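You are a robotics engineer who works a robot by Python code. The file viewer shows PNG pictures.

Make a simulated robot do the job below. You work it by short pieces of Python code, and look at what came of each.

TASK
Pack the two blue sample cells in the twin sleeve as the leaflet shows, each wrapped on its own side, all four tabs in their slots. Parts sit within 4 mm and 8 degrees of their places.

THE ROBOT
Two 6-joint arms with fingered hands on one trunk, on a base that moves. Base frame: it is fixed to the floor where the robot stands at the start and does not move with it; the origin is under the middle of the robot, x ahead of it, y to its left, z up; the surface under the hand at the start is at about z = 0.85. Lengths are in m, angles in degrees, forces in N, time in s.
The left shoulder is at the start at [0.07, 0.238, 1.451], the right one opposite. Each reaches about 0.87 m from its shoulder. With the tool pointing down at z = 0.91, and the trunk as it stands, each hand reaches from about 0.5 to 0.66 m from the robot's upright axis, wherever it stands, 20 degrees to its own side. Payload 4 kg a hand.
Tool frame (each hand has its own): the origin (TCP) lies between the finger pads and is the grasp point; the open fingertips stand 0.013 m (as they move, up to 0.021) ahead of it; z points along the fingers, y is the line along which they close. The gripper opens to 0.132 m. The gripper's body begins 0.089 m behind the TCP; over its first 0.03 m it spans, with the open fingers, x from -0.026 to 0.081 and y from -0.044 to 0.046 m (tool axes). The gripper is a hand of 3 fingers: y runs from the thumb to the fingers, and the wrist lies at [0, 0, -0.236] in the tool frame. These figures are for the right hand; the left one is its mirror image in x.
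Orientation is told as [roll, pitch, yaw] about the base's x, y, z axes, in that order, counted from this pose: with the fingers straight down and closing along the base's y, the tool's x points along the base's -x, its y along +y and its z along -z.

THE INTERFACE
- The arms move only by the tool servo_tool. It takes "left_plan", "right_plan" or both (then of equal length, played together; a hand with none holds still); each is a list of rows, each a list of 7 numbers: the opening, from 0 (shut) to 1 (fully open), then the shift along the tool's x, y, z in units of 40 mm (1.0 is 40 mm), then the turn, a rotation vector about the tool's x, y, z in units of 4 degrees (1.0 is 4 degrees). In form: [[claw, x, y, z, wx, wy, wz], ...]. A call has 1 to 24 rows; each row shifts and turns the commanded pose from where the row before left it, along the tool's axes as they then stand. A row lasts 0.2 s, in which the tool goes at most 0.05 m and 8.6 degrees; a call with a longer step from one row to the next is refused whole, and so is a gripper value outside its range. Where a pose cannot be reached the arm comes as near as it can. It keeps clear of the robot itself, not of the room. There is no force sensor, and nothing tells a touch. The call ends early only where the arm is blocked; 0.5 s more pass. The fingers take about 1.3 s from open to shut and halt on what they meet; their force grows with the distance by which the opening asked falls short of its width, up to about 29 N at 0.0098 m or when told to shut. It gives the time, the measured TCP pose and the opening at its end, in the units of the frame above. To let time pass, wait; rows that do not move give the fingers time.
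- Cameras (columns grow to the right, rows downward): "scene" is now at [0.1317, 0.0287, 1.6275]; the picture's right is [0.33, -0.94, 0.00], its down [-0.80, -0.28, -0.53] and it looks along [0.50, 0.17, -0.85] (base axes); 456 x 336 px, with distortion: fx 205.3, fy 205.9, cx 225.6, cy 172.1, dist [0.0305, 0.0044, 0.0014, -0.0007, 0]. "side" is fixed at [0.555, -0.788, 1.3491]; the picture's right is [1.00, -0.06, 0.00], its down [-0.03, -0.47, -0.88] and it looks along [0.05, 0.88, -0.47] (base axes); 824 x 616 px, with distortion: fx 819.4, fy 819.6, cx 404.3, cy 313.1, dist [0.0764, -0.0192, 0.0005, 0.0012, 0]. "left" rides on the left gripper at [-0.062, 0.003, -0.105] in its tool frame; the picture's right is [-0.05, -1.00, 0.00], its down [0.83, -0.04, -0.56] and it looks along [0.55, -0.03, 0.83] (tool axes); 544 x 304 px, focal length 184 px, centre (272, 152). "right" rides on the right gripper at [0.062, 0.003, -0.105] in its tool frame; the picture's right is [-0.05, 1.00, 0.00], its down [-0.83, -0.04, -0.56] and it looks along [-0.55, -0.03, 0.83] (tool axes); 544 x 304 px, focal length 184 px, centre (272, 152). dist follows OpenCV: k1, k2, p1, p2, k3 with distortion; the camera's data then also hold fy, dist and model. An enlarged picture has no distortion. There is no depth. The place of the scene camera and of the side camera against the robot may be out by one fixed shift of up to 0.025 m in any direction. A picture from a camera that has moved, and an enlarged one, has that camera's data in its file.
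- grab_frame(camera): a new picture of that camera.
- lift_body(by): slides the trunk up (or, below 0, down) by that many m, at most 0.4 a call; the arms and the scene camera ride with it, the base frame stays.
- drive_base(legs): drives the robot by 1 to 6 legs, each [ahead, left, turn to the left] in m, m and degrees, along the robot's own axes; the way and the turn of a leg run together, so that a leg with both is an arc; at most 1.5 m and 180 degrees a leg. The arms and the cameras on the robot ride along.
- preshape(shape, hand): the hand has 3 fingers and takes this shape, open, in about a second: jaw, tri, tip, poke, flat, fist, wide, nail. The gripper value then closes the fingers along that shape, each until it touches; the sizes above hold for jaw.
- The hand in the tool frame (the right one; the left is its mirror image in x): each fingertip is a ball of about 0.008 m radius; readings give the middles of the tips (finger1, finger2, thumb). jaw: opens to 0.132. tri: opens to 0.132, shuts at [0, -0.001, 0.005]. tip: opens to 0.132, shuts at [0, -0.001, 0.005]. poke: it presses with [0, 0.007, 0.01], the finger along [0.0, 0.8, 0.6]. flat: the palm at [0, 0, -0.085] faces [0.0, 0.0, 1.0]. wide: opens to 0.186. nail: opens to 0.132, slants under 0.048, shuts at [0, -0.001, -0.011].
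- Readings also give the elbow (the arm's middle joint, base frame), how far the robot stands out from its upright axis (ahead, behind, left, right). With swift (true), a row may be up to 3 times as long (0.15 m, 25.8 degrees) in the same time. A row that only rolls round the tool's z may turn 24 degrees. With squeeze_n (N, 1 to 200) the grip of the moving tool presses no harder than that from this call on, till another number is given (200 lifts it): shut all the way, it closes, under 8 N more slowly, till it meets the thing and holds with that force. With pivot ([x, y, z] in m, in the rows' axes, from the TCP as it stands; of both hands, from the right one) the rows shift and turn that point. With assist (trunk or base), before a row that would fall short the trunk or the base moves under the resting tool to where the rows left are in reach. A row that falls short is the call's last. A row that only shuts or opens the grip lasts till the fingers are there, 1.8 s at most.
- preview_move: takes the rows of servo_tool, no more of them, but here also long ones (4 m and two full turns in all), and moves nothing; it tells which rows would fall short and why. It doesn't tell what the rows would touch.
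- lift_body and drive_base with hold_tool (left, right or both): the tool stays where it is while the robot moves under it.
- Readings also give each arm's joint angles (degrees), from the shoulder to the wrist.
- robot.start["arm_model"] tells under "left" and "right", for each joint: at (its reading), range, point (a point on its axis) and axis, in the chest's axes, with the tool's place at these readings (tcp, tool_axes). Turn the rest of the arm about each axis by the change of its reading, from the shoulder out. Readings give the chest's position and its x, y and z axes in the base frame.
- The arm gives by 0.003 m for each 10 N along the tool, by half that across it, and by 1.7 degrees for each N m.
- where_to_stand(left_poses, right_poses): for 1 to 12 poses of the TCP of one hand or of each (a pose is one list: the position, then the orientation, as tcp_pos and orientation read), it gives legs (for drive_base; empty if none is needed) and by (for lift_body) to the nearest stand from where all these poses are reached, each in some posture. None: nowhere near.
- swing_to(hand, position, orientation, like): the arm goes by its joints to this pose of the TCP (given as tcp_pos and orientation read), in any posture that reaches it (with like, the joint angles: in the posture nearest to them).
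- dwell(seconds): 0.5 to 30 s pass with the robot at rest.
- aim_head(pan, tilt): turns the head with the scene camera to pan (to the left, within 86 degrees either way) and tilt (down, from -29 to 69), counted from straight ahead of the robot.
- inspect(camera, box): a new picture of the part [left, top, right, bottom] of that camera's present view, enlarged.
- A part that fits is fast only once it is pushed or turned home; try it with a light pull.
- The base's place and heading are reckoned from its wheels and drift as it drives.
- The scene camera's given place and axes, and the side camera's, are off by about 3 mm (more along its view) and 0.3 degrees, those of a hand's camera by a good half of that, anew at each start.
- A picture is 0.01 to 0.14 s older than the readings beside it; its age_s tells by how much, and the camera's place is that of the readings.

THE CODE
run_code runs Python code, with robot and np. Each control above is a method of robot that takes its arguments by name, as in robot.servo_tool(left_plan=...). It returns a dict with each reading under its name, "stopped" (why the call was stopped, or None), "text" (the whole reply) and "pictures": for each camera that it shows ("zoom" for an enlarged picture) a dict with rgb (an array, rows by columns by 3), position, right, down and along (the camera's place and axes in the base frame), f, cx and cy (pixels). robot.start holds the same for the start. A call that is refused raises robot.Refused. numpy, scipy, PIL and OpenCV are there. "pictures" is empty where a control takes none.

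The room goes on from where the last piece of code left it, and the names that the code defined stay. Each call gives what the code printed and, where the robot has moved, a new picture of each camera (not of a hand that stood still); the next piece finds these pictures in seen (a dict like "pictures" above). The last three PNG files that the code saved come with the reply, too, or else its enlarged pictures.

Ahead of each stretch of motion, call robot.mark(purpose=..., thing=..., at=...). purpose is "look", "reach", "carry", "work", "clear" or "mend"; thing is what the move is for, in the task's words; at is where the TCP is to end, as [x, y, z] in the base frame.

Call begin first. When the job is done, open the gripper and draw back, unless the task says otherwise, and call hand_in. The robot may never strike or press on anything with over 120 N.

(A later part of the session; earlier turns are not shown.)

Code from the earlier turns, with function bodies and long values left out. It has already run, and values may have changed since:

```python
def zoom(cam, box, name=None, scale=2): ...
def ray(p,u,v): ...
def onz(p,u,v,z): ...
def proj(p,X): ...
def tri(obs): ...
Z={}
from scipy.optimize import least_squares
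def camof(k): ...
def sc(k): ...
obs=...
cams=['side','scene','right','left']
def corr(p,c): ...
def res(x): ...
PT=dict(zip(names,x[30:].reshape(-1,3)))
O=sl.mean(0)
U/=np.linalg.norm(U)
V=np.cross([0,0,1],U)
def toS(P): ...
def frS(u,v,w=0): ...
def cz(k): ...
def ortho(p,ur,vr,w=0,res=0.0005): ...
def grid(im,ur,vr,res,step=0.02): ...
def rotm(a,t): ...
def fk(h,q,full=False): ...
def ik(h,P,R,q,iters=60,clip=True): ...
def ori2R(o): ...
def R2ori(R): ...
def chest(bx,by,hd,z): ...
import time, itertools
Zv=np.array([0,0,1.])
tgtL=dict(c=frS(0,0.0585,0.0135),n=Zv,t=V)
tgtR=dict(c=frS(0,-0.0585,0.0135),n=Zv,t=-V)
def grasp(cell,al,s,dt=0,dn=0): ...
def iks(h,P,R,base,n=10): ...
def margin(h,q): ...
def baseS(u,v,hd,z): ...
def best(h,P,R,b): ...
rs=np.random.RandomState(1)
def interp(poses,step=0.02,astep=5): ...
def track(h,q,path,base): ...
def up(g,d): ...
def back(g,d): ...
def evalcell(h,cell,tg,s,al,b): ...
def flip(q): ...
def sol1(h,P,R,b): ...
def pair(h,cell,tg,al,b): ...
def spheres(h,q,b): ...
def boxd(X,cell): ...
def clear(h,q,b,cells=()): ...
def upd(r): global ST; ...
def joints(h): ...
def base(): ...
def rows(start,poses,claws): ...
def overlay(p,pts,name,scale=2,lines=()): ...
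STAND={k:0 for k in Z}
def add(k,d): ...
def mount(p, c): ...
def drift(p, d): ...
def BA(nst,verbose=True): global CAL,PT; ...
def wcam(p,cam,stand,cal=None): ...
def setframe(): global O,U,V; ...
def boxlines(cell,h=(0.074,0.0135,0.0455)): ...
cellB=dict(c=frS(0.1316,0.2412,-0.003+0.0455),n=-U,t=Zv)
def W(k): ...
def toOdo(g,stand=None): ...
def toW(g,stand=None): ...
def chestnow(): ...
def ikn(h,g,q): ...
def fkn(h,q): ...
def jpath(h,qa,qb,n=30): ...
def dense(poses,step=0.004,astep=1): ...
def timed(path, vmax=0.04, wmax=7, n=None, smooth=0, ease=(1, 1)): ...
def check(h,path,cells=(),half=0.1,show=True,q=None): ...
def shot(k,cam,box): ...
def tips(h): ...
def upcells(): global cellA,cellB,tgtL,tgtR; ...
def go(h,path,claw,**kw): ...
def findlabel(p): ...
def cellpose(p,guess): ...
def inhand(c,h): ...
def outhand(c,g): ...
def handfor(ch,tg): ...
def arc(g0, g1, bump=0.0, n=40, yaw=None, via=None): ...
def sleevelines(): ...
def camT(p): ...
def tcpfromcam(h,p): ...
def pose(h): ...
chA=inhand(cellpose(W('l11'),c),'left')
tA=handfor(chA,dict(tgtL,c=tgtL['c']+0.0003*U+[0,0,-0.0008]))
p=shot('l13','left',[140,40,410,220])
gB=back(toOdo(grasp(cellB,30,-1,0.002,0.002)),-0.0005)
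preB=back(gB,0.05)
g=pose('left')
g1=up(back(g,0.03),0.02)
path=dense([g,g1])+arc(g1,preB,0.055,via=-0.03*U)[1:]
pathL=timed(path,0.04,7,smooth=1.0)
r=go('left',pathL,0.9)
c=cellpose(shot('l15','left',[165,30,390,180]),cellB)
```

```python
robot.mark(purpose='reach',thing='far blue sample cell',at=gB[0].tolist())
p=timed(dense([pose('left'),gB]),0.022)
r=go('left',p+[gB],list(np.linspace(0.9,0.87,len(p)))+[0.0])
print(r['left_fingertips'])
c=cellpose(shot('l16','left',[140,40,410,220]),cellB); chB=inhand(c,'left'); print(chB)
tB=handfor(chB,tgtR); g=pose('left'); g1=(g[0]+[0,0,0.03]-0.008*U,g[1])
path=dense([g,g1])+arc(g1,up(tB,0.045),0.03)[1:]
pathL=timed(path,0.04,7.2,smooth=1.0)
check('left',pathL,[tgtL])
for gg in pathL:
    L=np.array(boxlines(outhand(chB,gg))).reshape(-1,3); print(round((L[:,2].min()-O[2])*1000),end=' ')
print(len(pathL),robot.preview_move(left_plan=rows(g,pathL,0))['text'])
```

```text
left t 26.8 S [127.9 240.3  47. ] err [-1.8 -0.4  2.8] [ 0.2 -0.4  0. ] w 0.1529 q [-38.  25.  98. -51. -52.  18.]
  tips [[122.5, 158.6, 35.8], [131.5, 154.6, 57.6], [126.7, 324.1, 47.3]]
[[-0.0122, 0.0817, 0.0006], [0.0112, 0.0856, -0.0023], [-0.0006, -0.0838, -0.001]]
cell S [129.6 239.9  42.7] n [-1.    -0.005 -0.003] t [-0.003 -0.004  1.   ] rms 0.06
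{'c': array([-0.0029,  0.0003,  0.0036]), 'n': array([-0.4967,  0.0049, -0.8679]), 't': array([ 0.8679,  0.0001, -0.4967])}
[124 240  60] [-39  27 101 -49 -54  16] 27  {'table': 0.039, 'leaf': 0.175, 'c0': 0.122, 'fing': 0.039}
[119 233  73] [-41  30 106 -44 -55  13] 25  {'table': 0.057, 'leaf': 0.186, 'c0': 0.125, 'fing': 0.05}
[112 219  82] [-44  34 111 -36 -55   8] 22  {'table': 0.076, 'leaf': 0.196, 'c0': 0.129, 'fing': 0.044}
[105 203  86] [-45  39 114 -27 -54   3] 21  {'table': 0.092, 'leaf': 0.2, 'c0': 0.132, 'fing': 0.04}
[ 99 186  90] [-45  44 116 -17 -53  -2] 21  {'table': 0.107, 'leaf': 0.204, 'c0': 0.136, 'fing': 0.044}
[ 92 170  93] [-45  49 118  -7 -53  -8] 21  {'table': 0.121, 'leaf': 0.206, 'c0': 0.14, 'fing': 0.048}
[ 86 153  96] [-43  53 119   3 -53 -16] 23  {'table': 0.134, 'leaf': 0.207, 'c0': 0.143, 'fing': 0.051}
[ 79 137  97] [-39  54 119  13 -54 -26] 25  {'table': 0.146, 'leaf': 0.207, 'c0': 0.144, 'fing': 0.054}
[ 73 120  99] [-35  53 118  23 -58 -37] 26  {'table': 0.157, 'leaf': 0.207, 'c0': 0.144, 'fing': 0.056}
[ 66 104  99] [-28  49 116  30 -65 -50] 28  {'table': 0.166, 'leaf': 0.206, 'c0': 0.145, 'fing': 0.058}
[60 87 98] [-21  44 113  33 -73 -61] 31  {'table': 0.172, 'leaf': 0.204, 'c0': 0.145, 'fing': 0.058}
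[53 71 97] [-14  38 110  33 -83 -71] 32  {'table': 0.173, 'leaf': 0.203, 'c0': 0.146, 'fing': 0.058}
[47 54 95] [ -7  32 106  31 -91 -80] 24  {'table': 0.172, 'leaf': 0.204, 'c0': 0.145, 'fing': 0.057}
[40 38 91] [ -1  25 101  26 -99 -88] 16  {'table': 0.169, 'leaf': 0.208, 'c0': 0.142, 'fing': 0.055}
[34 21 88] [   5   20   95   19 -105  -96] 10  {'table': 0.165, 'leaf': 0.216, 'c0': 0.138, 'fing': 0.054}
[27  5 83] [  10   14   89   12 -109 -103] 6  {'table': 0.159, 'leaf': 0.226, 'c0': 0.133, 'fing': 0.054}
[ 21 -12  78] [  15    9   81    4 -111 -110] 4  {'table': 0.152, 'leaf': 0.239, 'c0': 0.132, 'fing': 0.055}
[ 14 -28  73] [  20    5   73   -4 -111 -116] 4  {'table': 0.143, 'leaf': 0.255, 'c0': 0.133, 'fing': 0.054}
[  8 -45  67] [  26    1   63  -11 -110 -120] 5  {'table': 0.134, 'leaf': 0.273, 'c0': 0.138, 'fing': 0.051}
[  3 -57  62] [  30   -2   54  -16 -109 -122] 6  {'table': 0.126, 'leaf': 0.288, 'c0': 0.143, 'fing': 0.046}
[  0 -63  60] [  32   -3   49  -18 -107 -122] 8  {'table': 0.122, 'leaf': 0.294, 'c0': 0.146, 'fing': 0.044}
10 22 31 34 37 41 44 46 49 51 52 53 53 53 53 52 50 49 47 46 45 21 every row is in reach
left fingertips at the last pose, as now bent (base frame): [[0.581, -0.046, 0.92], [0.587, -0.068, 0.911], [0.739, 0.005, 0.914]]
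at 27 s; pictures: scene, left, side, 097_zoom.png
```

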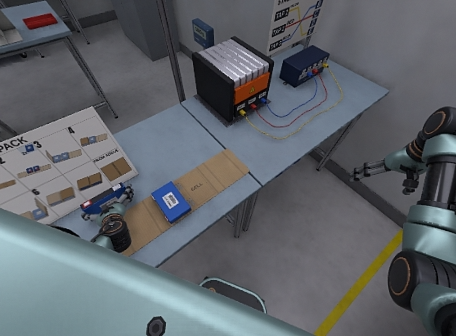

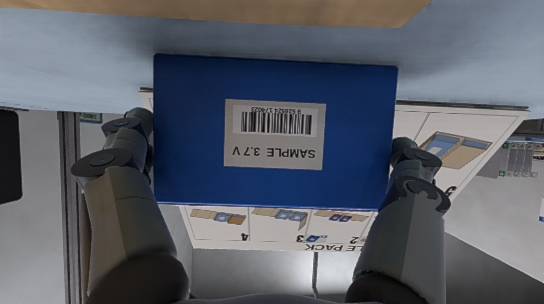

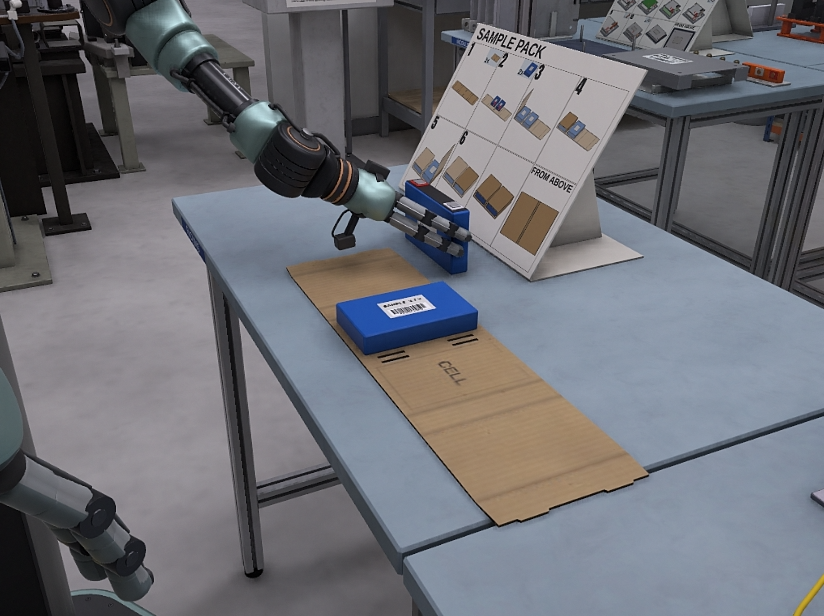

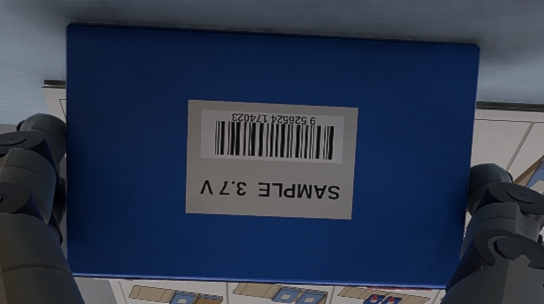

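```python
r=upd(robot.servo_tool(left_plan=[[0,0,0,0,0,0,0]]*2)); print(r['left_grip_width'],r['left_fingertips'],r['clock'])
overlay(shot('side11','side',[380,160,500,285]),tips('left'),'a.png',1.3,boxlines(cellB))
```

```text
0.1479 [[-0.0117, 0.0798, 0.0005], [0.0121, 0.0807, -0.0015], [-0.0001, -0.0807, -0.0001]] 27.5
at 27 s; pictures: scene, left, side, a.png
```

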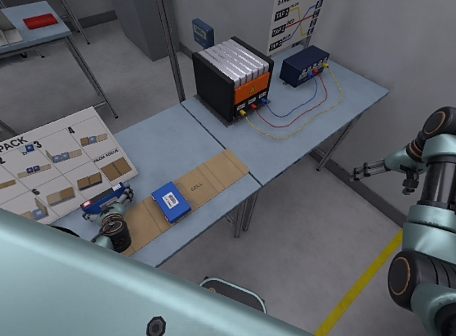

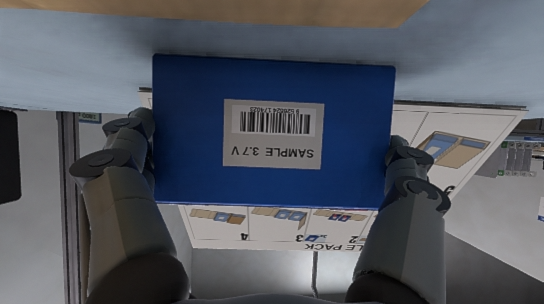

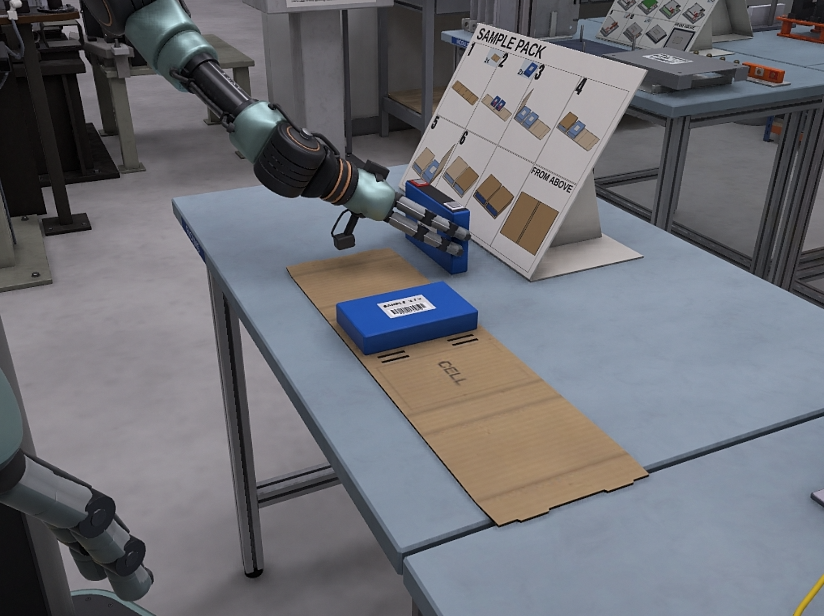

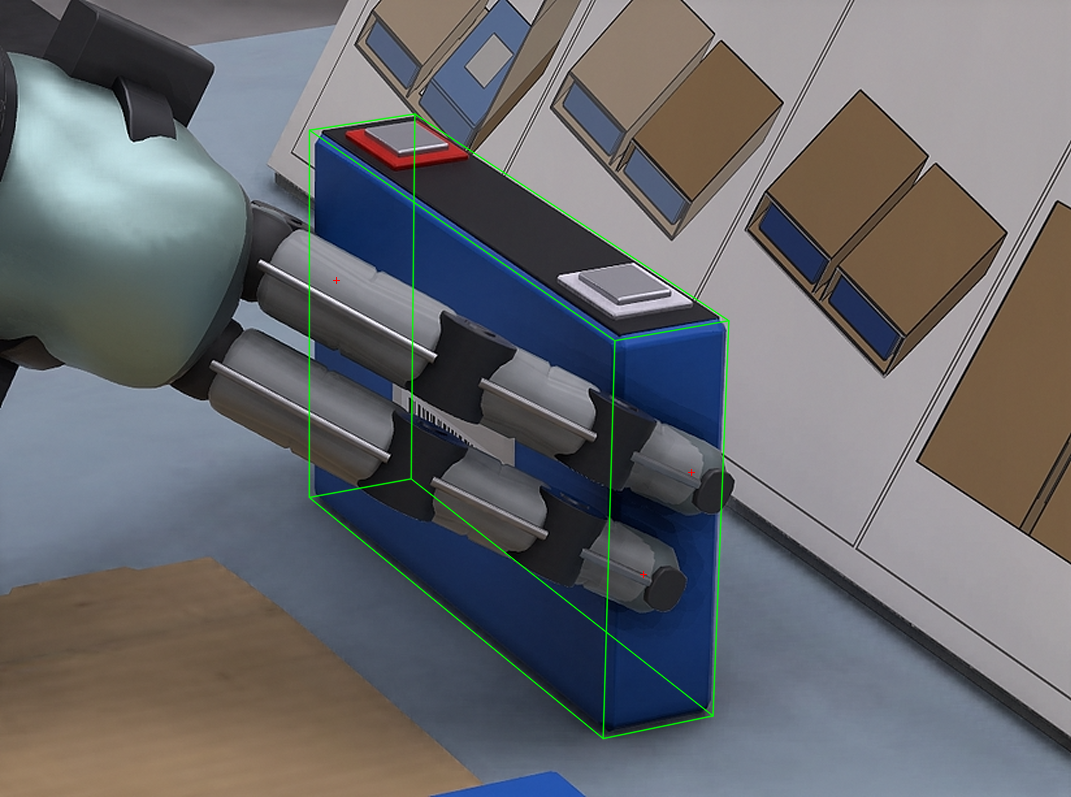

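```python
g=pose('left'); g1=(g[0]+[0,0,0.03]-0.008*U,g[1])
path=dense([g,g1])+arc(g1,up(tB,0.035),0.032)[1:]
pathL=timed(path,0.036,6.6,smooth=1.0)
pv=robot.preview_move(left_plan=rows(g,pathL,0))['text']; print(len(pathL),pv)
if 'every row' in pv:
    robot.mark(purpose='carry',thing='far blue sample cell',at=tB[0].tolist())
    r=go('left',pathL,0)
    c=cellpose(shot('l17','left',[140,40,410,220]),outhand(chB,pose('left'))); chB=inhand(c,'left'); print(chB)
    overlay(shot('l18','left',[90,0,450,200]),[],'b.png',2,sleevelines()+boxlines(tgtL))
    overlay(shot('side12','side',[330,270,570,440]),tips('left'),'a.png',1.3,boxlines(c)+sleevelines())
```

```text
22 every row is in reach
left fingertips at the last pose, as now bent (base frame): [[0.582, -0.047, 0.91], [0.589, -0.067, 0.9], [0.736, 0.003, 0.903]]
left t 33.0 S [  0.7 -61.5  48.1] err [ 0.3  1.1 -2. ] [-0.   0.4 -0.5] w 0.1455 q [  32.   -3.   48.  -18. -106. -122.]
  tips [[-77.5, -50.4, 52.4], [-79.2, -70.9, 43.2], [81.4, -62.2, 47.3]]
cell S [  0.6 -56.9  42.6] n [0.007 0.039 0.999] t [-0.009 -0.999  0.04 ] rms 0.07
{'c': array([-0.0013,  0.    ,  0.0071]), 'n': array([-0.5302,  0.0042, -0.8478]), 't': array([ 0.8478,  0.0015, -0.5302])}
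at 33 s; pictures: scene, left, side, b.png, a.png
```

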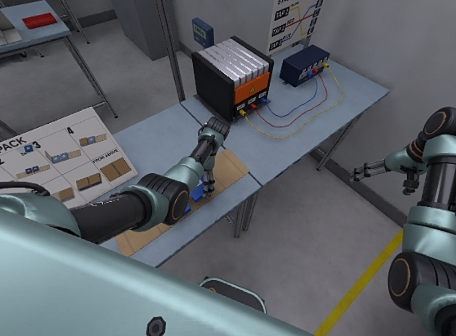

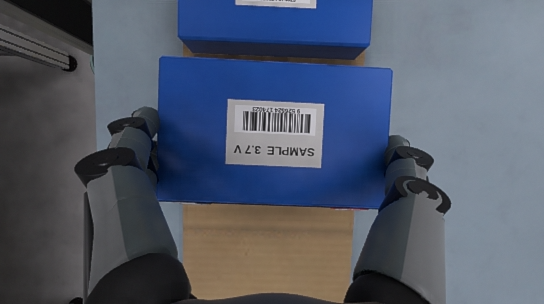

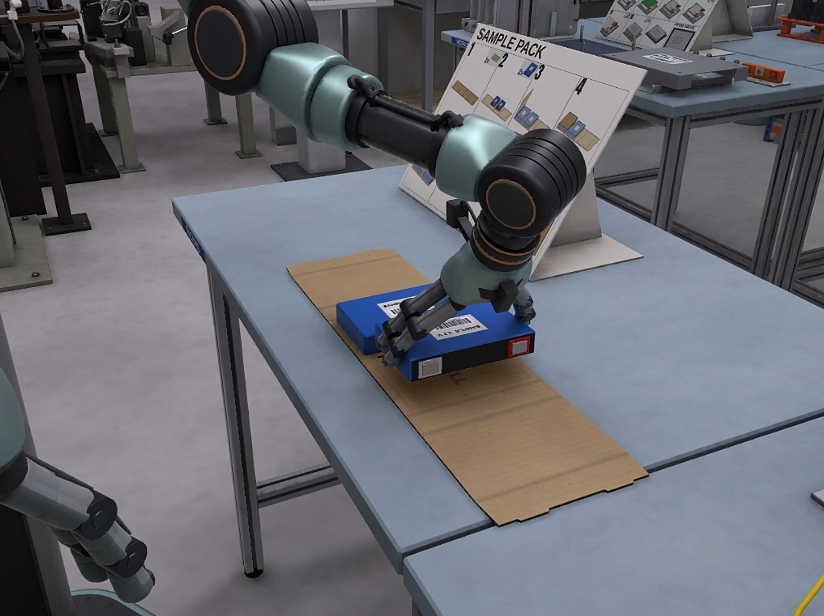

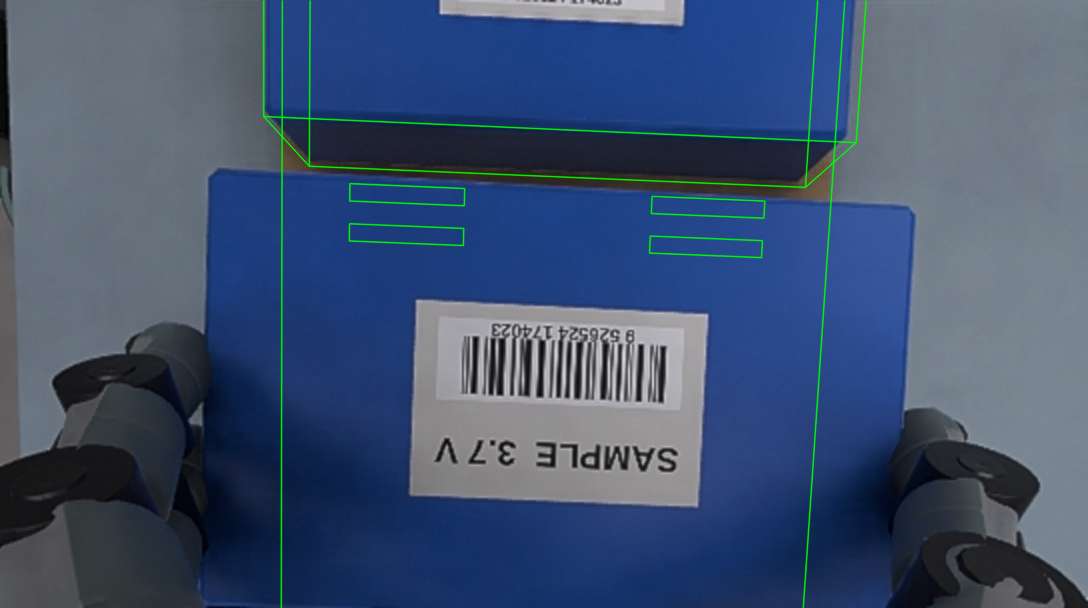

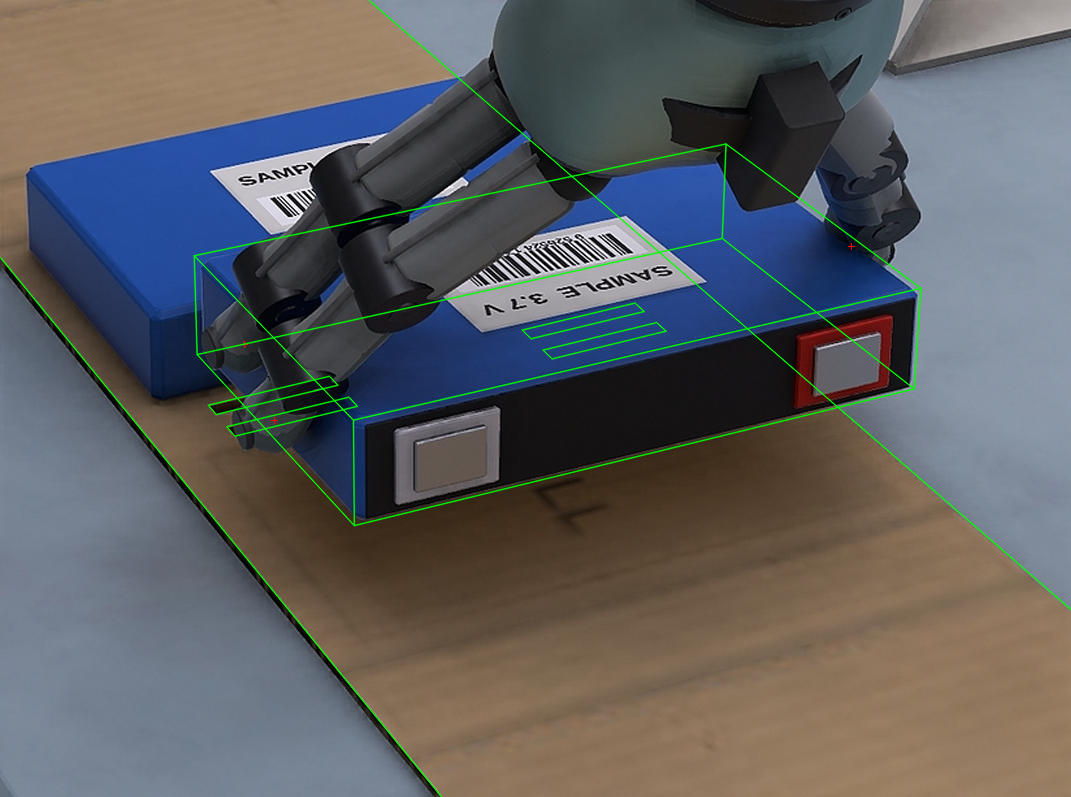

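```python
tB=handfor(chB,tgtR)
robot.mark(purpose='carry',thing='far blue sample cell',at=tB[0].tolist())
r=go('left',timed(dense([pose('left'),up(tB,0.0035)]),0.012,2),0)
c=cellpose(shot('l19','left',[140,40,410,220]),outhand(chB,pose('left'))); chB=inhand(c,'left'); print(chB)
overlay(shot('l20','left',[140,0,420,130]),[],'b.png',2,sleevelines())
overlay(shot('side13','side',[330,270,570,440]),tips('left'),'a.png',1.3,boxlines(c)+sleevelines())
```

```text
left t 34.4 S [ -0.3 -64.4  21.9] err [-0.4 -1.2 -0.4] [-0.3 -0.1 -0.1] w 0.1456 q [  38.   -3.   33.  -18.  -98. -118.]
  tips [[-78.6, -54.0, 25.8], [-80.1, -74.3, 15.9], [80.4, -64.4, 21.8]]
cell S [ -0.5 -59.6  16.4] n [-0.001  0.005  1.   ] t [-0.001 -1.     0.005] rms 0.05
{'c': array([-0.0013,  0.0002,  0.0072]), 'n': array([-0.5294,  0.0036, -0.8484]), 't': array([ 0.8484,  0.0015, -0.5294])}
at 34 s; pictures: scene, left, side, b.png, a.png
```

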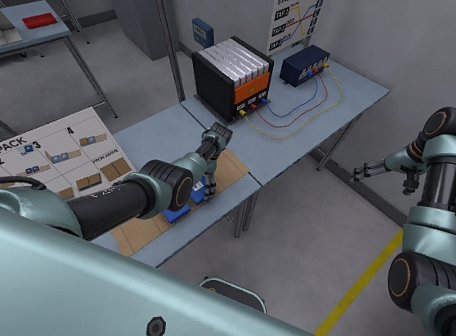

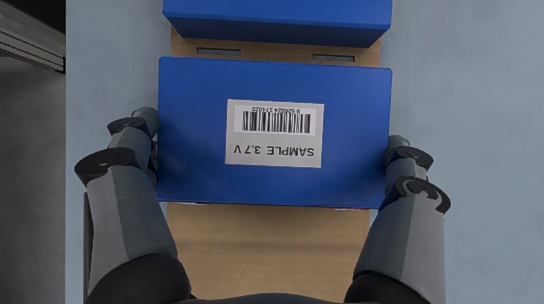

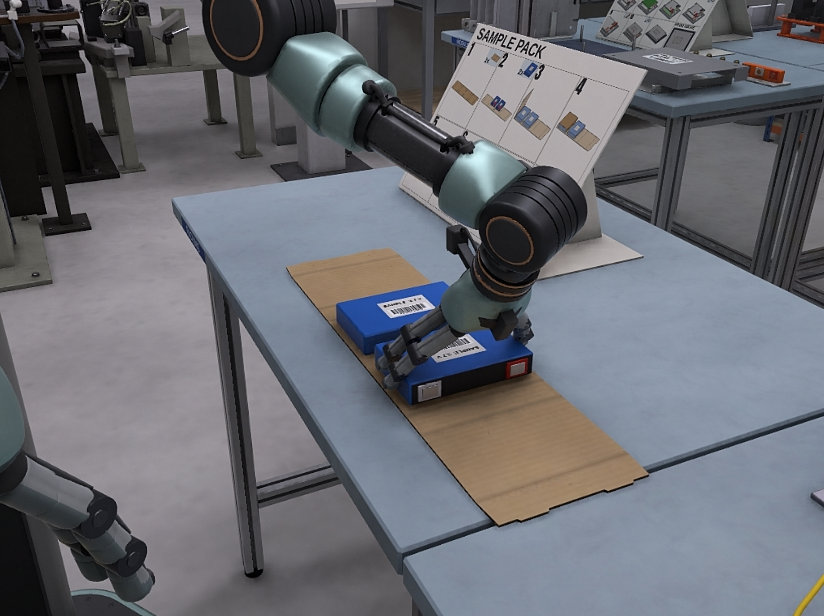

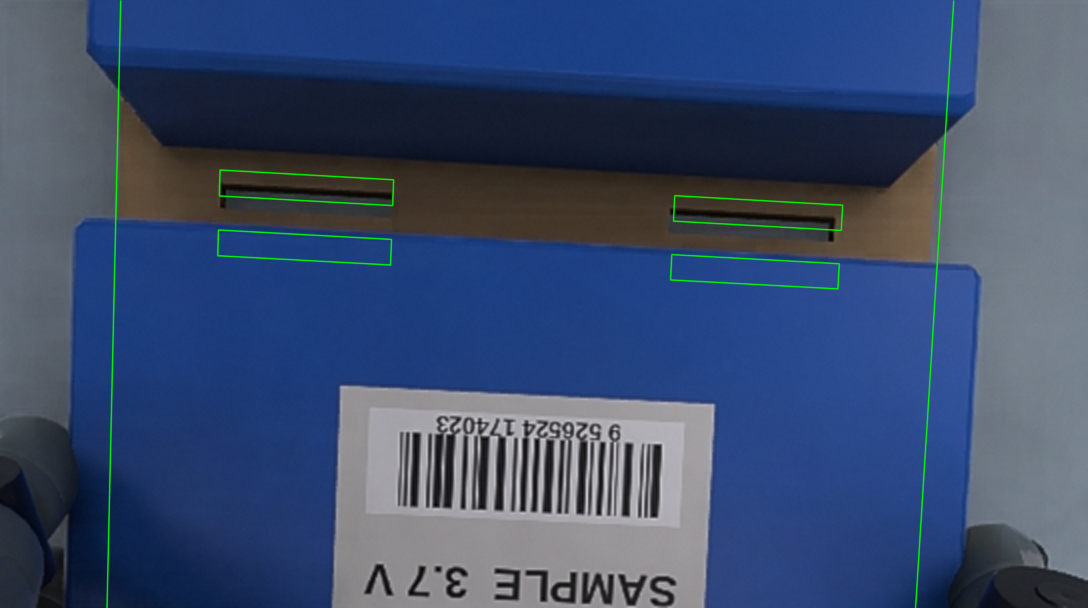

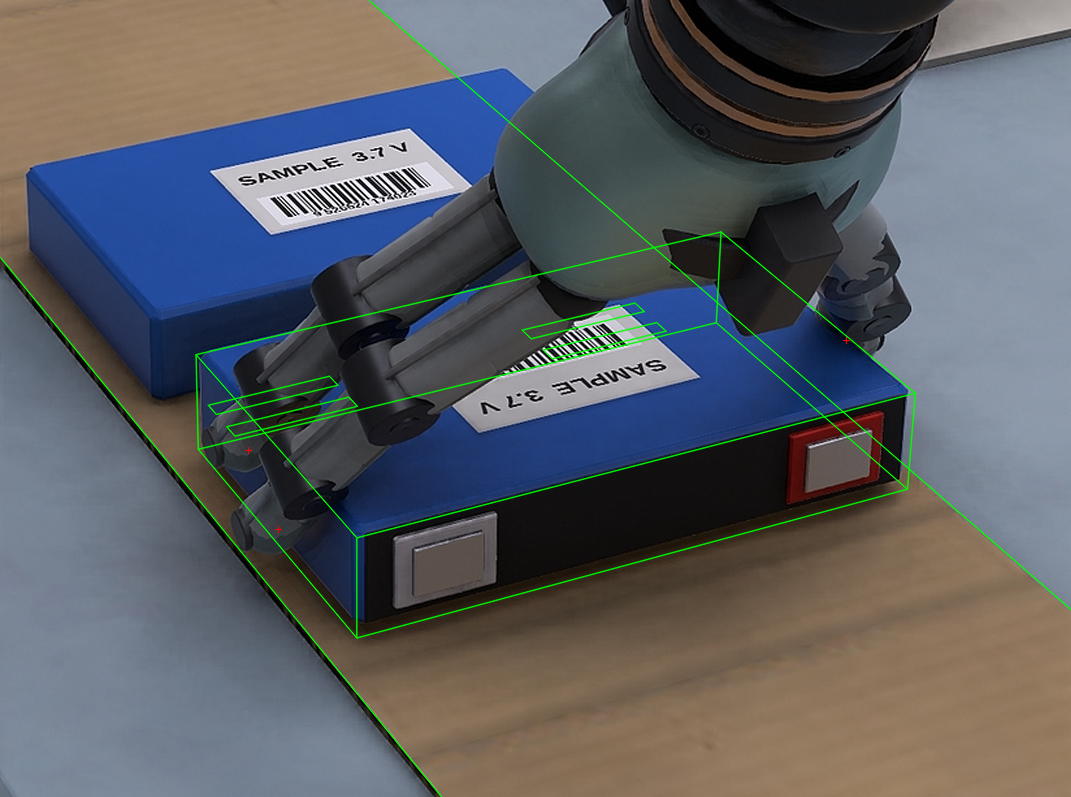

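```python
def fixcam(p,pts,px,scale=2):
    pts=np.array(pts); px=np.array(px,float)
    s=least_squares(lambda x:np.r_[((proj(corr(p,x),pts)*scale-px)/1.0).ravel(),x[:3]/0.002,x[3:]/np.radians(0.12)],np.zeros(6),x_scale=0.001)
    print('cam fix',np.round([s.x[:3]@U*1000,s.x[:3]@V*1000,s.x[2]*1000],1),np.round(np.degrees(s.x[3:]),2),'rms',np.round(s.fun[:-6].std(),2))
    return s.x
d={'NL_nl':(222,184),'NL_fl':(392,193),'NL_nr':(221,209),'NL_fr':(391,218),'FL_nl':(671,208),'FL_fl':(834,217),'FL_nr':(670,233),'FL_fr':(833,241)}
x=fixcam(W('l20'),[PT[n] for n in d],list(d.values()))
c=cellpose(corr(W('l19'),x),c)
overlay(W('side13'),[],'a.png',1.3,boxlines(c)+sleevelines())
dP=tgtR['c']+[0,0,-0.0006]-c['c']; print(dP@U,dP@V,dP[2])
```

```text
cam fix [0.3 1.4 2. ] [ 0.02 -0.   -0.06] rms 0.69
cell S [ -0.1 -58.1  18.4] n [-0.001  0.004  1.   ] t [-0.003 -1.     0.004] rms 0.05
0.00011988474868032541 -0.00020738104956493167 -0.005481746680247035
at 34 s; pictures: a.png
```

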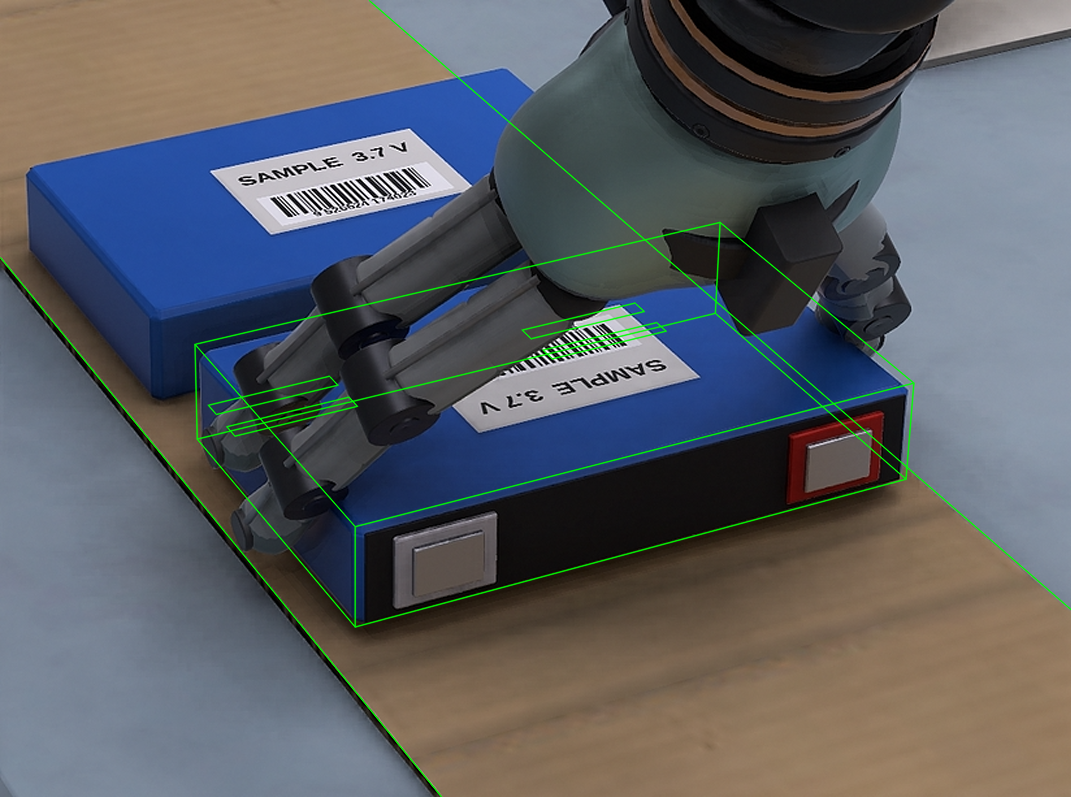

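```python
g=pose('left'); t=(g[0]+dP,g[1])
robot.mark(purpose='carry',thing='far blue sample cell',at=t[0].tolist())
r=upd(robot.servo_tool(left_plan=rows(g,timed(dense([g,t]),0.004,2),0)+[[0,0,0,0,0,0,0]]))
robot.mark(purpose='clear',thing='far blue sample cell',at=t[0].tolist())
r=upd(robot.servo_tool(left_plan=[[0.9,0,0,0,0,0,0]])); print(r['left_grip_width'])
overlay(shot('l21','left',[140,0,420,130]),[],'b.png',2,sleevelines())
c=cellpose(shot('l22','left',[140,40,410,220]),tgtR)
overlay(shot('side14','side',[330,270,570,440]),tips('left'),'a.png',1.3,boxlines(tgtR)+boxlines(tgtL)+sleevelines())
```

```text
0.1681
cell S [ -0.6 -60.3  12.7] n [0.001 0.002 1.   ] t [-0.    -1.     0.002] rms 0.04
at 37 s; pictures: scene, left, side, b.png, a.png
```

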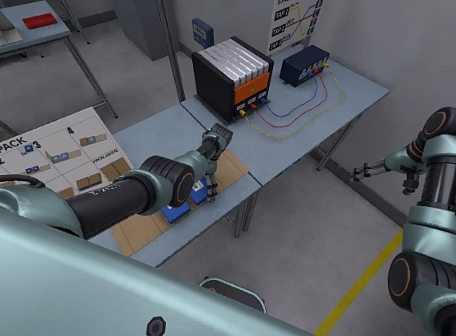

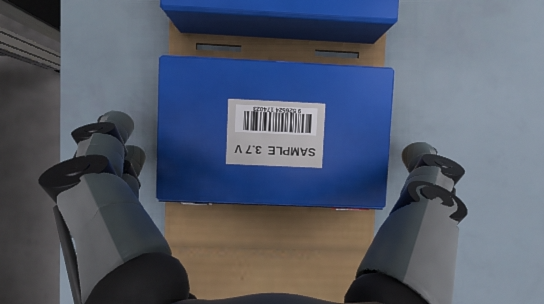

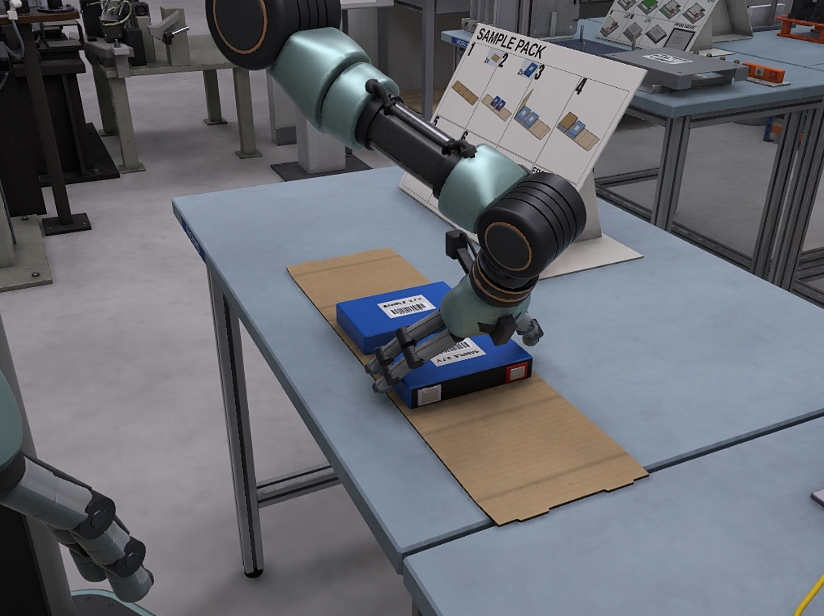

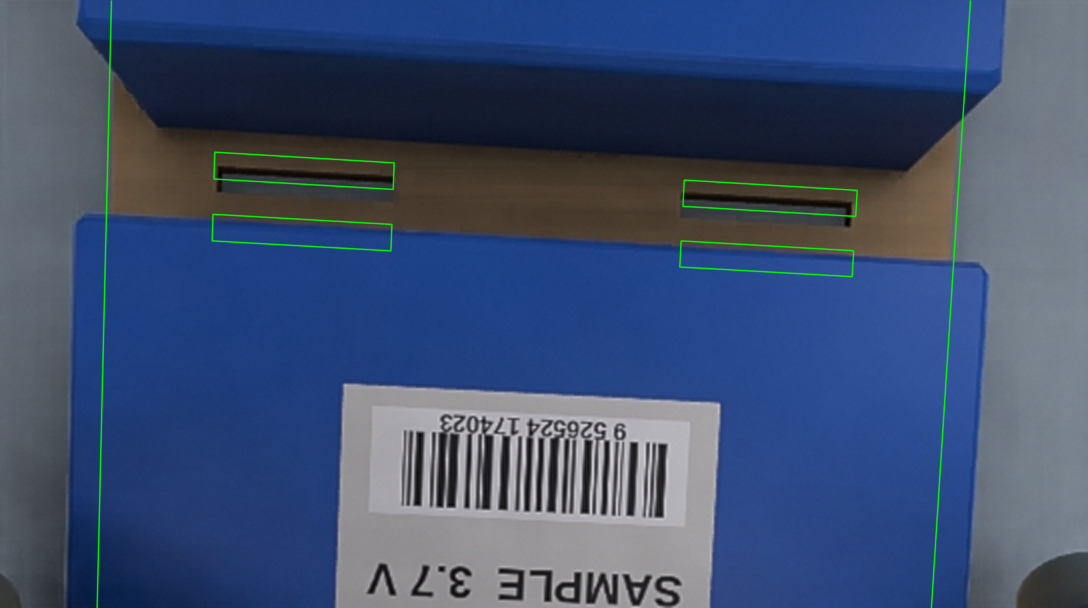

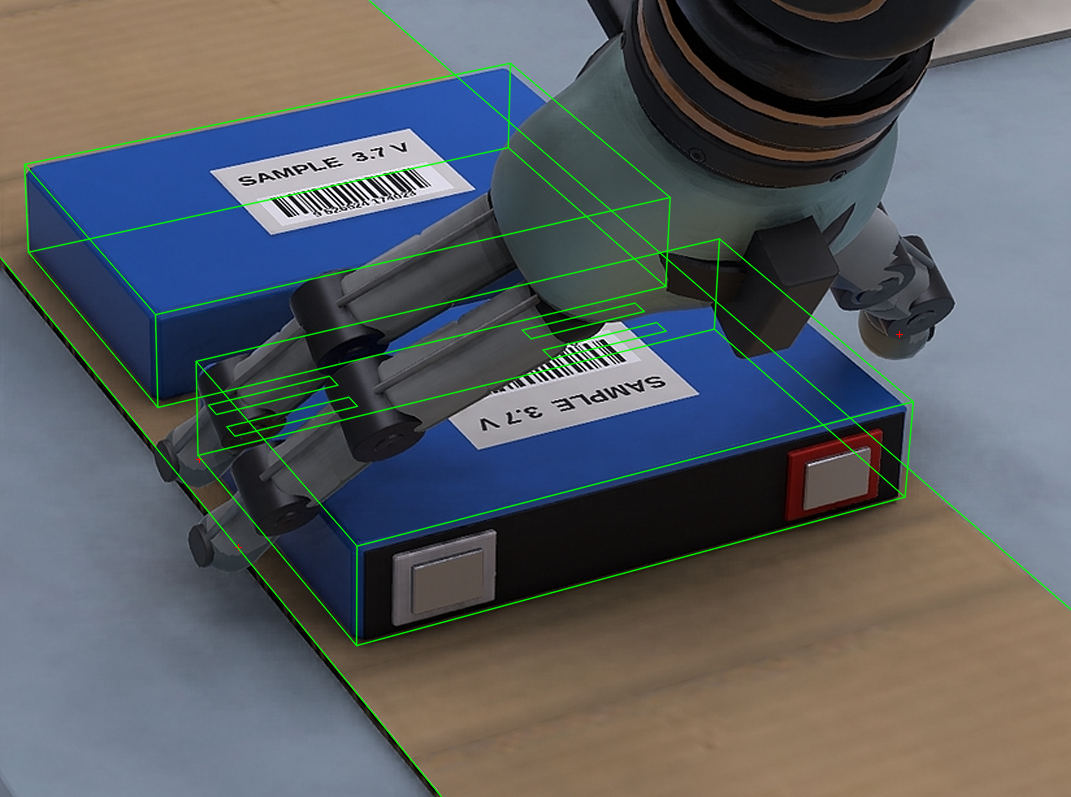

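```python
add('l20',d)
add('l21',{'NL_nl':(217,165),'NL_fl':(393,175),'NL_nr':(216,191),'NL_fr':(392,201),'FL_nl':(681,191),'FL_fl':(852,201),'FL_nr':(680,217),'FL_fr':(851,227)})
add('l12',{'FR_fr':(166,208),'FR_nr':(366,219),'FR_fl':(165,240),'FR_nl':(365,251),'NR_fr':(693,236),'NR_nr':(890,247),'NR_fl':(692,268),'NR_nl':(889,278)})
import inspect as _i
_src=None
def BA(nst,verbose=True,pn=0.001):
    global CAL,PT
    nm=list(obs); keys=sorted({k for n in nm for k in obs[n]})
    flat=[i for i,n in enumerate(nm) if n[:2] in('NL','NR','FL','FR') or n.startswith('corner') or n.startswith('tab') or n.startswith('flat')]
    shots={}
    for k in keys:
        if camof(k)!='side': shots.setdefault((camof(k),tuple(np.round(Z[k]['position'],4))),[]).append(k)
    sid={k:i for i,ks in enumerate(shots.values()) for k in ks}
    n0=24+6; n1=n0+3*nst; n2=n1+6*len(shots)
    idx={k:[i for i,n in enumerate(nm) if k in obs[n]] for k in keys}
    uv={k:np.array([obs[nm[i]][k] for i in idx[k]],float) for k in keys}
    def unpack(x):
        return dict(M={c:x[6*i:6*i+6] for i,c in enumerate(cams)},sh={'side':x[24:27],'scene':x[27:30]},D=[np.zeros(3)]+list(x[n0:n1].reshape(-1,3)))
    def res(x):
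        cal=unpack(x); E=x[n1:n2].reshape(-1,6); X=x[n2:].reshape(-1,3); r=[]
        for c in cams:
            s=(0.003,np.radians(.3)) if c in('side','scene') else (0.0017,np.radians(.17))
            r+=[cal['M'][c][:3]/s[0],cal['M'][c][3:]/s[1]]
        r+=[x[24:30]/0.015,(E[:,:3]/pn).ravel(),(E[:,3:]/np.radians(0.12)).ravel()]
        for k in keys:
            q=wcam(Z[k],camof(k),STAND[k],cal)
            if k in sid: q=mount(q,E[sid[k]])
            r.append(((proj(q,X[idx[k]])*sc(k)-uv[k])/1.2).ravel())
        zs=X[flat,2]; r.append((zs-zs.mean())/0.0002)
        return np.concatenate(r)
    X0=np.array([PT[n] if n in PT else tri([(wcam(Z[k],camof(k),STAND[k]),u/sc(k),v/sc(k)) for k,(u,v) in obs[n].items()])[0] for n in nm])
    s=least_squares(res,np.r_[np.zeros(n2),X0.ravel()],x_scale=0.001,method='lm')
    CAL=unpack(s.x); PT=dict(zip(nm,s.x[n2:].reshape(-1,3)))
    sd=np.sqrt(np.diag(np.linalg.inv(s.jac.T@s.jac)))
    if verbose:
        print('cost',s.cost,len(s.fun),np.abs(s.fun).max())
        for c in cams: print(c,CAL['M'][c][:3]*1000,np.degrees(CAL['M'][c][3:]))
        print(CAL['sh'],CAL['D'],'sd drift',sd[n0:n1],'sd pt',sd[n2:n2+3])
        for (kk,ks),e in zip(shots.items(),s.x[n1:n2].reshape(-1,6)): print(ks,np.round(e[:3]*1000,1),end='; ')
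BA(1); setframe(); upcells()
def HP(v,w,tilt,u=0,yaw=0,lean=0):
    # tool y along +V at tilt 0; tilt>0 leans the wrist toward -V; lean>0 leans the wrist toward the robot
    Rb=np.stack([-U,V,-Zv],1)
    return frS(u,v,w), rotm(U,np.radians(tilt))@rotm(V,np.radians(-lean))@rotm(Zv,np.radians(yaw))@Rb
print(toS(HP(0,0,30)[0]-0.2*HP(0,0,30)[1][:,2]),toS(HP(0,0,0,lean=20)[0]-0.2*HP(0,0,0,lean=20)[1][:,2]))
PL=[(0.27,0.0,-30),(0.27,0,0),(0.25,0.005,45),(0.2,0.1,60),(0.11,0.14,80),(0.13,0.12,-60),(0.06,0.11,-30),(0.02,0.04,0),(0.0,0.04,30),(-0.02,0.04,0)]
for bu in [-0.48,-0.52,-0.56]:
  for bv in [0.0,0.08]:
    for bz in [1.45,1.38]:
        b=baseS(bu,bv,0,bz)
        print(bu,bv,bz,[round(max([margin('left',q) for q in sol1('left',*HP(*p),b)],default=-99)) for p in PL])
```

```text
cost 41.04516364249956 453 1.680955123912895
side [0.0863 0.5708 0.1615] [0.2139 0.0527 0.0123]
scene [0.1647 0.3582 0.4516] [ 0.0233 -0.0597 -0.0045]
right [0.7097 0.8727 0.0657] [-0.1346 -0.1441 -0.0536]
left [-0.6628 -1.0005 -0.6577] [-0.0729 -0.0304  0.0408]
{'side': array([ 0.002 , -0.0033, -0.0145]), 'scene': array([-0.0002, -0.0044, -0.0143])} [array([0., 0., 0.]), array([-0.0014, -0.0059, -0.0058])] sd drift [0.0011 0.0011 0.0023] sd pt [0.0011 0.0011 0.0009]
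['l1'] [ 0.   0.7 -0.1]; ['l10'] [-0.6 -0.5  0.4]; ['l12'] [-0.2  0.2  0.7]; ['l2', 'l3'] [0.6 0.  0.2]; ['l20'] [ 0.   0.  -1.1]; ['l21'] [-0.1 -0.  -0.4]; ['l5', 'l6'] [-0.1 -0.7  0.1]; ['r1', 'r2', 'r3'] [0.1 0.3 0.5]; ['r4'] [ 0.1 -0.  -0.5]; ['sc1', 'sc2', 'sc3'] [0.  0.  0.1]; O [0.6371 0.025  0.8539] 21.64564861152235
[-0.1314  0.3455  0.0915] [0.1315 0.1889 0.0916]
[ 0.     -0.1     0.1732] [-0.0684  0.      0.1879]
-0.48 0.0 1.45 [33, 27, 7, -99, -99, 24, 14, -99, -99, -99]
-0.48 0.0 1.38 [24, 17, 4, -99, -99, 20, 6, -99, -99, -99]
-0.48 0.08 1.45 [31, 17, 1, -99, -99, 25, 2, -99, -99, -99]
-0.48 0.08 1.38 [23, 16, -99, -99, -99, 21, -99, -99, -99, -99]
-0.52 0.0 1.45 [36, 27, 9, 0, -99, 25, 15, -99, -99, -99]
-0.52 0.0 1.38 [25, 20, 6, -99, -99, 20, 9, -99, -99, -99]
-0.52 0.08 1.45 [30, 18, -99, -99, -99, 25, 5, -99, -99, -99]
-0.52 0.08 1.38 [24, 17, -99, -99, -99, 22, 2, -99, -99, -99]
-0.56 0.0 1.45 [-99, 26, -99, -99, -99, 26, 16, 2, -99, -99]
-0.56 0.0 1.38 [28, 24, 8, -99, -99, 20, 13, -99, -99, -99]
-0.56 0.08 1.45 [23, 18, -99, -99, -99, 25, 7, -99, -99, -99]
-0.56 0.08 1.38 [28, 18, -99, -99, -99, 23, 5, -99, -99, -99]
at 37 s; pictures: none, as the robot has not moved
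```

```python
def mg(h,g,b): 
    return round(max([margin(h,q) for q in sol1(h,*g,b)],default=-99))
b=base()
print('now L',[mg('left',toOdo(HP(*p)),b) for p in PL])
PR=[(-v,w,-t) for v,w,t in PL]
print('now R',[mg('left',toOdo(HP(*p)),b) for p in PR])
t0=time.time(); out=[]
while time.time()-t0<55:
    bs=(rs.uniform(-0.62,-0.40),rs.uniform(-0.45,0.35),rs.uniform(-65,25),rs.uniform(1.33,1.49))
    b=baseS(*bs)
    a=[mg('left',HP(*p),b) for p in [PL[1],PL[7]]]
    if min(a)<3: continue
    out.append((bs,[mg('left',HP(*p),b) for p in PL],[mg('left',HP(*p),b) for p in PR],[mg('right',HP(*p),b) for p in PL],[mg('right',HP(*p),b) for p in PR]))
print(len(out))
scf=lambda m:np.minimum(np.maximum(m,-5),10).sum()
for x in sorted(out,key=lambda x:-scf(x[1]))[:6]: print(np.round(x[0],2),*x[1:])
print()
for x in sorted(out,key=lambda x:-scf(x[1])-scf(x[2]))[:6]: print(np.round(x[0],2),*x[1:])
print()
for x in sorted(out,key=lambda x:-scf(x[1])-scf(x[4]))[:6]: print(np.round(x[0],2),*x[1:])
```

```text
now L [9, 22, 5, -16, -19, 8, 28, 22, 6, 21]
now R [-99, -99, 26, 33, 44, -99, -1, 21, 26, 22]
591
[-0.41 -0.22 -8.66  1.4 ] [35, 44, 25, 15, 10, 30, 36, 13, 8, 11] [-99, -99, 16, 32, 35, -99, -99, 11, 34, 13] [-99, -99, -99, -99, -99, -99, -99, -99, -99, -99] [4, -99, -99, -99, -99, -99, -99, -99, -99, -99]
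[ -0.44  -0.19 -20.86   1.47] [25, 42, 31, 13, 7, 36, 32, 28, 17, 25] [-99, 3, 26, 40, 41, -99, 9, 25, 47, 28] [-99, -99, -99, -99, -99, -99, -99, -99, -99, -99] [2, -99, -99, -99, -99, -99, -99, -99, -99, -99]
[ -0.6   -0.06 -21.27   1.41] [32, 34, 26, 11, 6, 31, 27, 19, 16, 20] [-99, -99, 19, 28, 39, -99, 9, 20, 33, 19] [-99, -99, -99, -99, -99, -99, -99, -99, -99, -99] [-99, -99, -99, -99, -99, -99, -99, -99, -99, -99]
[ -0.45  -0.15 -14.48   1.42] [42, 44, 23, 12, 9, 39, 37, 14, 7, 13] [-99, -99, 15, 28, 39, -99, -99, 13, 35, 14] [-99, -99, -99, -99, -99, -99, -99, -99, -99, -99] [9, -99, -99, -99, -99, 1, -99, -99, -99, -99]
[ -0.5   -0.14 -10.06   1.44] [24, 37, 31, 19, 9, 24, 25, 20, 7, 19] [-99, -99, 13, 22, 31, -99, -99, 19, 31, 20] [-99, -99, -99, -99, -99, -99, -99, -99, -99, -99] [15, 2, -99, -99, -99, 8, -99, -99, -99, -99]
[ -0.58  -0.06 -17.09   1.4 ] [35, 31, 25, 12, 5, 29, 23, 17, 10, 19] [-99, -99, 15, 23, 36, -99, 4, 19, 30, 17] [-99, -99, -99, -99, -99, -99, -99, -99, -99, -99] [-99, -99, -99, -99, -99, -99, -99, -99, -99, -99]

[ -0.46  -0.25 -27.35   1.49] [-99, 41, 42, 17, 6, 16, 9, 40, 20, 40] [8, 17, 39, 47, 37, 5, 6, 40, 37, 40] [-99, -99, -99, -99, -99, -99, -99, -99, -99, -99] [-99, -99, -99, -99, -99, -99, -99, -99, -99, -99]
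[ -0.45  -0.23 -20.25   1.48] [-99, 48, 37, 17, 10, 25, 33, 33, 20, 29] [1, 7, 30, 45, 36, 2, 9, 29, 47, 33] [-99, -99, -99, -99, -99, -99, -99, -99, -99, -99] [-99, -99, -99, -99, -99, -99, -99, -99, -99, -99]
[ -0.44  -0.3  -24.8    1.49] [-99, 36, 48, 21, 9, -99, 9, 37, 22, 41] [8, 19, 43, 45, 31, 7, 8, 41, 36, 37] [-99, -99, -99, -99, -99, -99, -99, -99, -99, -99] [-99, -99, -99, -99, -99, -99, -99, -99, -99, -99]
[ -0.48  -0.3  -24.63   1.47] [-99, 30, 46, 21, 10, -99, 19, 43, 20, 41] [10, 22, 45, 50, 29, 6, 5, 41, 42, 43] [-99, -99, -99, -99, -99, -99, -99, -99, -99, -99] [-99, -99, -99, -99, -99, -99, -99, -99, -99, -99]
[ -0.47  -0.28 -18.26   1.49] [-99, 33, 47, 24, 15, -99, 45, 37, 24, 33] [4, 13, 34, 44, 26, 6, 11, 33, 48, 37] [-99, -99, -99, -99, -99, -99, -99, -99, -99, -99] [-99, -99, -99, -99, -99, -99, -99, -99, -99, -99]
[ -0.44  -0.19 -20.86   1.47] [25, 42, 31, 13, 7, 36, 32, 28, 17, 25] [-99, 3, 26, 40, 41, -99, 9, 25, 47, 28] [-99, -99, -99, -99, -99, -99, -99, -99, -99, -99] [2, -99, -99, -99, -99, -99, -99, -99, -99, -99]

[ -0.5   -0.14 -10.06   1.44] [24, 37, 31, 19, 9, 24, 25, 20, 7, 19] [-99, -99, 13, 22, 31, -99, -99, 19, 31, 20] [-99, -99, -99, -99, -99, -99, -99, -99, -99, -99] [15, 2, -99, -99, -99, 8, -99, -99, -99, -99]
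[ -0.53  -0.09 -15.66   1.41] [37, 33, 23, 12, 4, 33, 26, 15, 8, 16] [-99, -99, 13, 22, 37, -99, -99, 16, 29, 15] [-99, -99, -99, -99, -99, -99, -99, -99, -99, -99] [15, 2, -99, -99, -99, 9, -99, -99, -99, -99]
[-0.5  -0.14 -9.36  1.42] [32, 33, 28, 17, 8, 24, 22, 15, 6, 16] [-99, -99, 12, 22, 31, -99, -99, 16, 27, 15] [-99, -99, -99, -99, -99, -99, -99, -99, -99, -99] [15, 1, -99, -99, -99, 8, -99, -99, -99, -99]
[-0.54 -0.14 -2.7   1.39] [13, 27, 24, 13, 3, 16, 12, 15, 1, 10] [-99, -99, 7, 14, 26, -99, -99, 10, 21, 15] [-99, -99, -99, -99, -99, -99, -99, -99, -99, -99] [22, 8, -99, -99, -99, 15, -99, -99, -99, -99]
[-0.56 -0.1  -4.44  1.38] [28, 25, 22, 12, 3, 18, 12, 13, 0, 9] [-99, -99, 6, 13, 26, -99, -99, 9, 22, 13] [-99, -99, -99, -99, -99, -99, -99, -99, -99, -99] [23, 10, -99, -99, -99, 17, -99, -99, -99, -99]
[ -0.47  -0.08 -17.72   1.46] [46, 42, 27, 14, 4, 41, 36, 22, 7, 17] [-99, -99, 13, 21, 36, -99, -99, 17, 38, 22] [-99, -99, -99, -99, -99, -99, -99, -99, -99, -99] [15, 2, -99, -99, -99, 8, -99, -99, -99, -99]
at 37 s; pictures: none, as the robot has not moved
```

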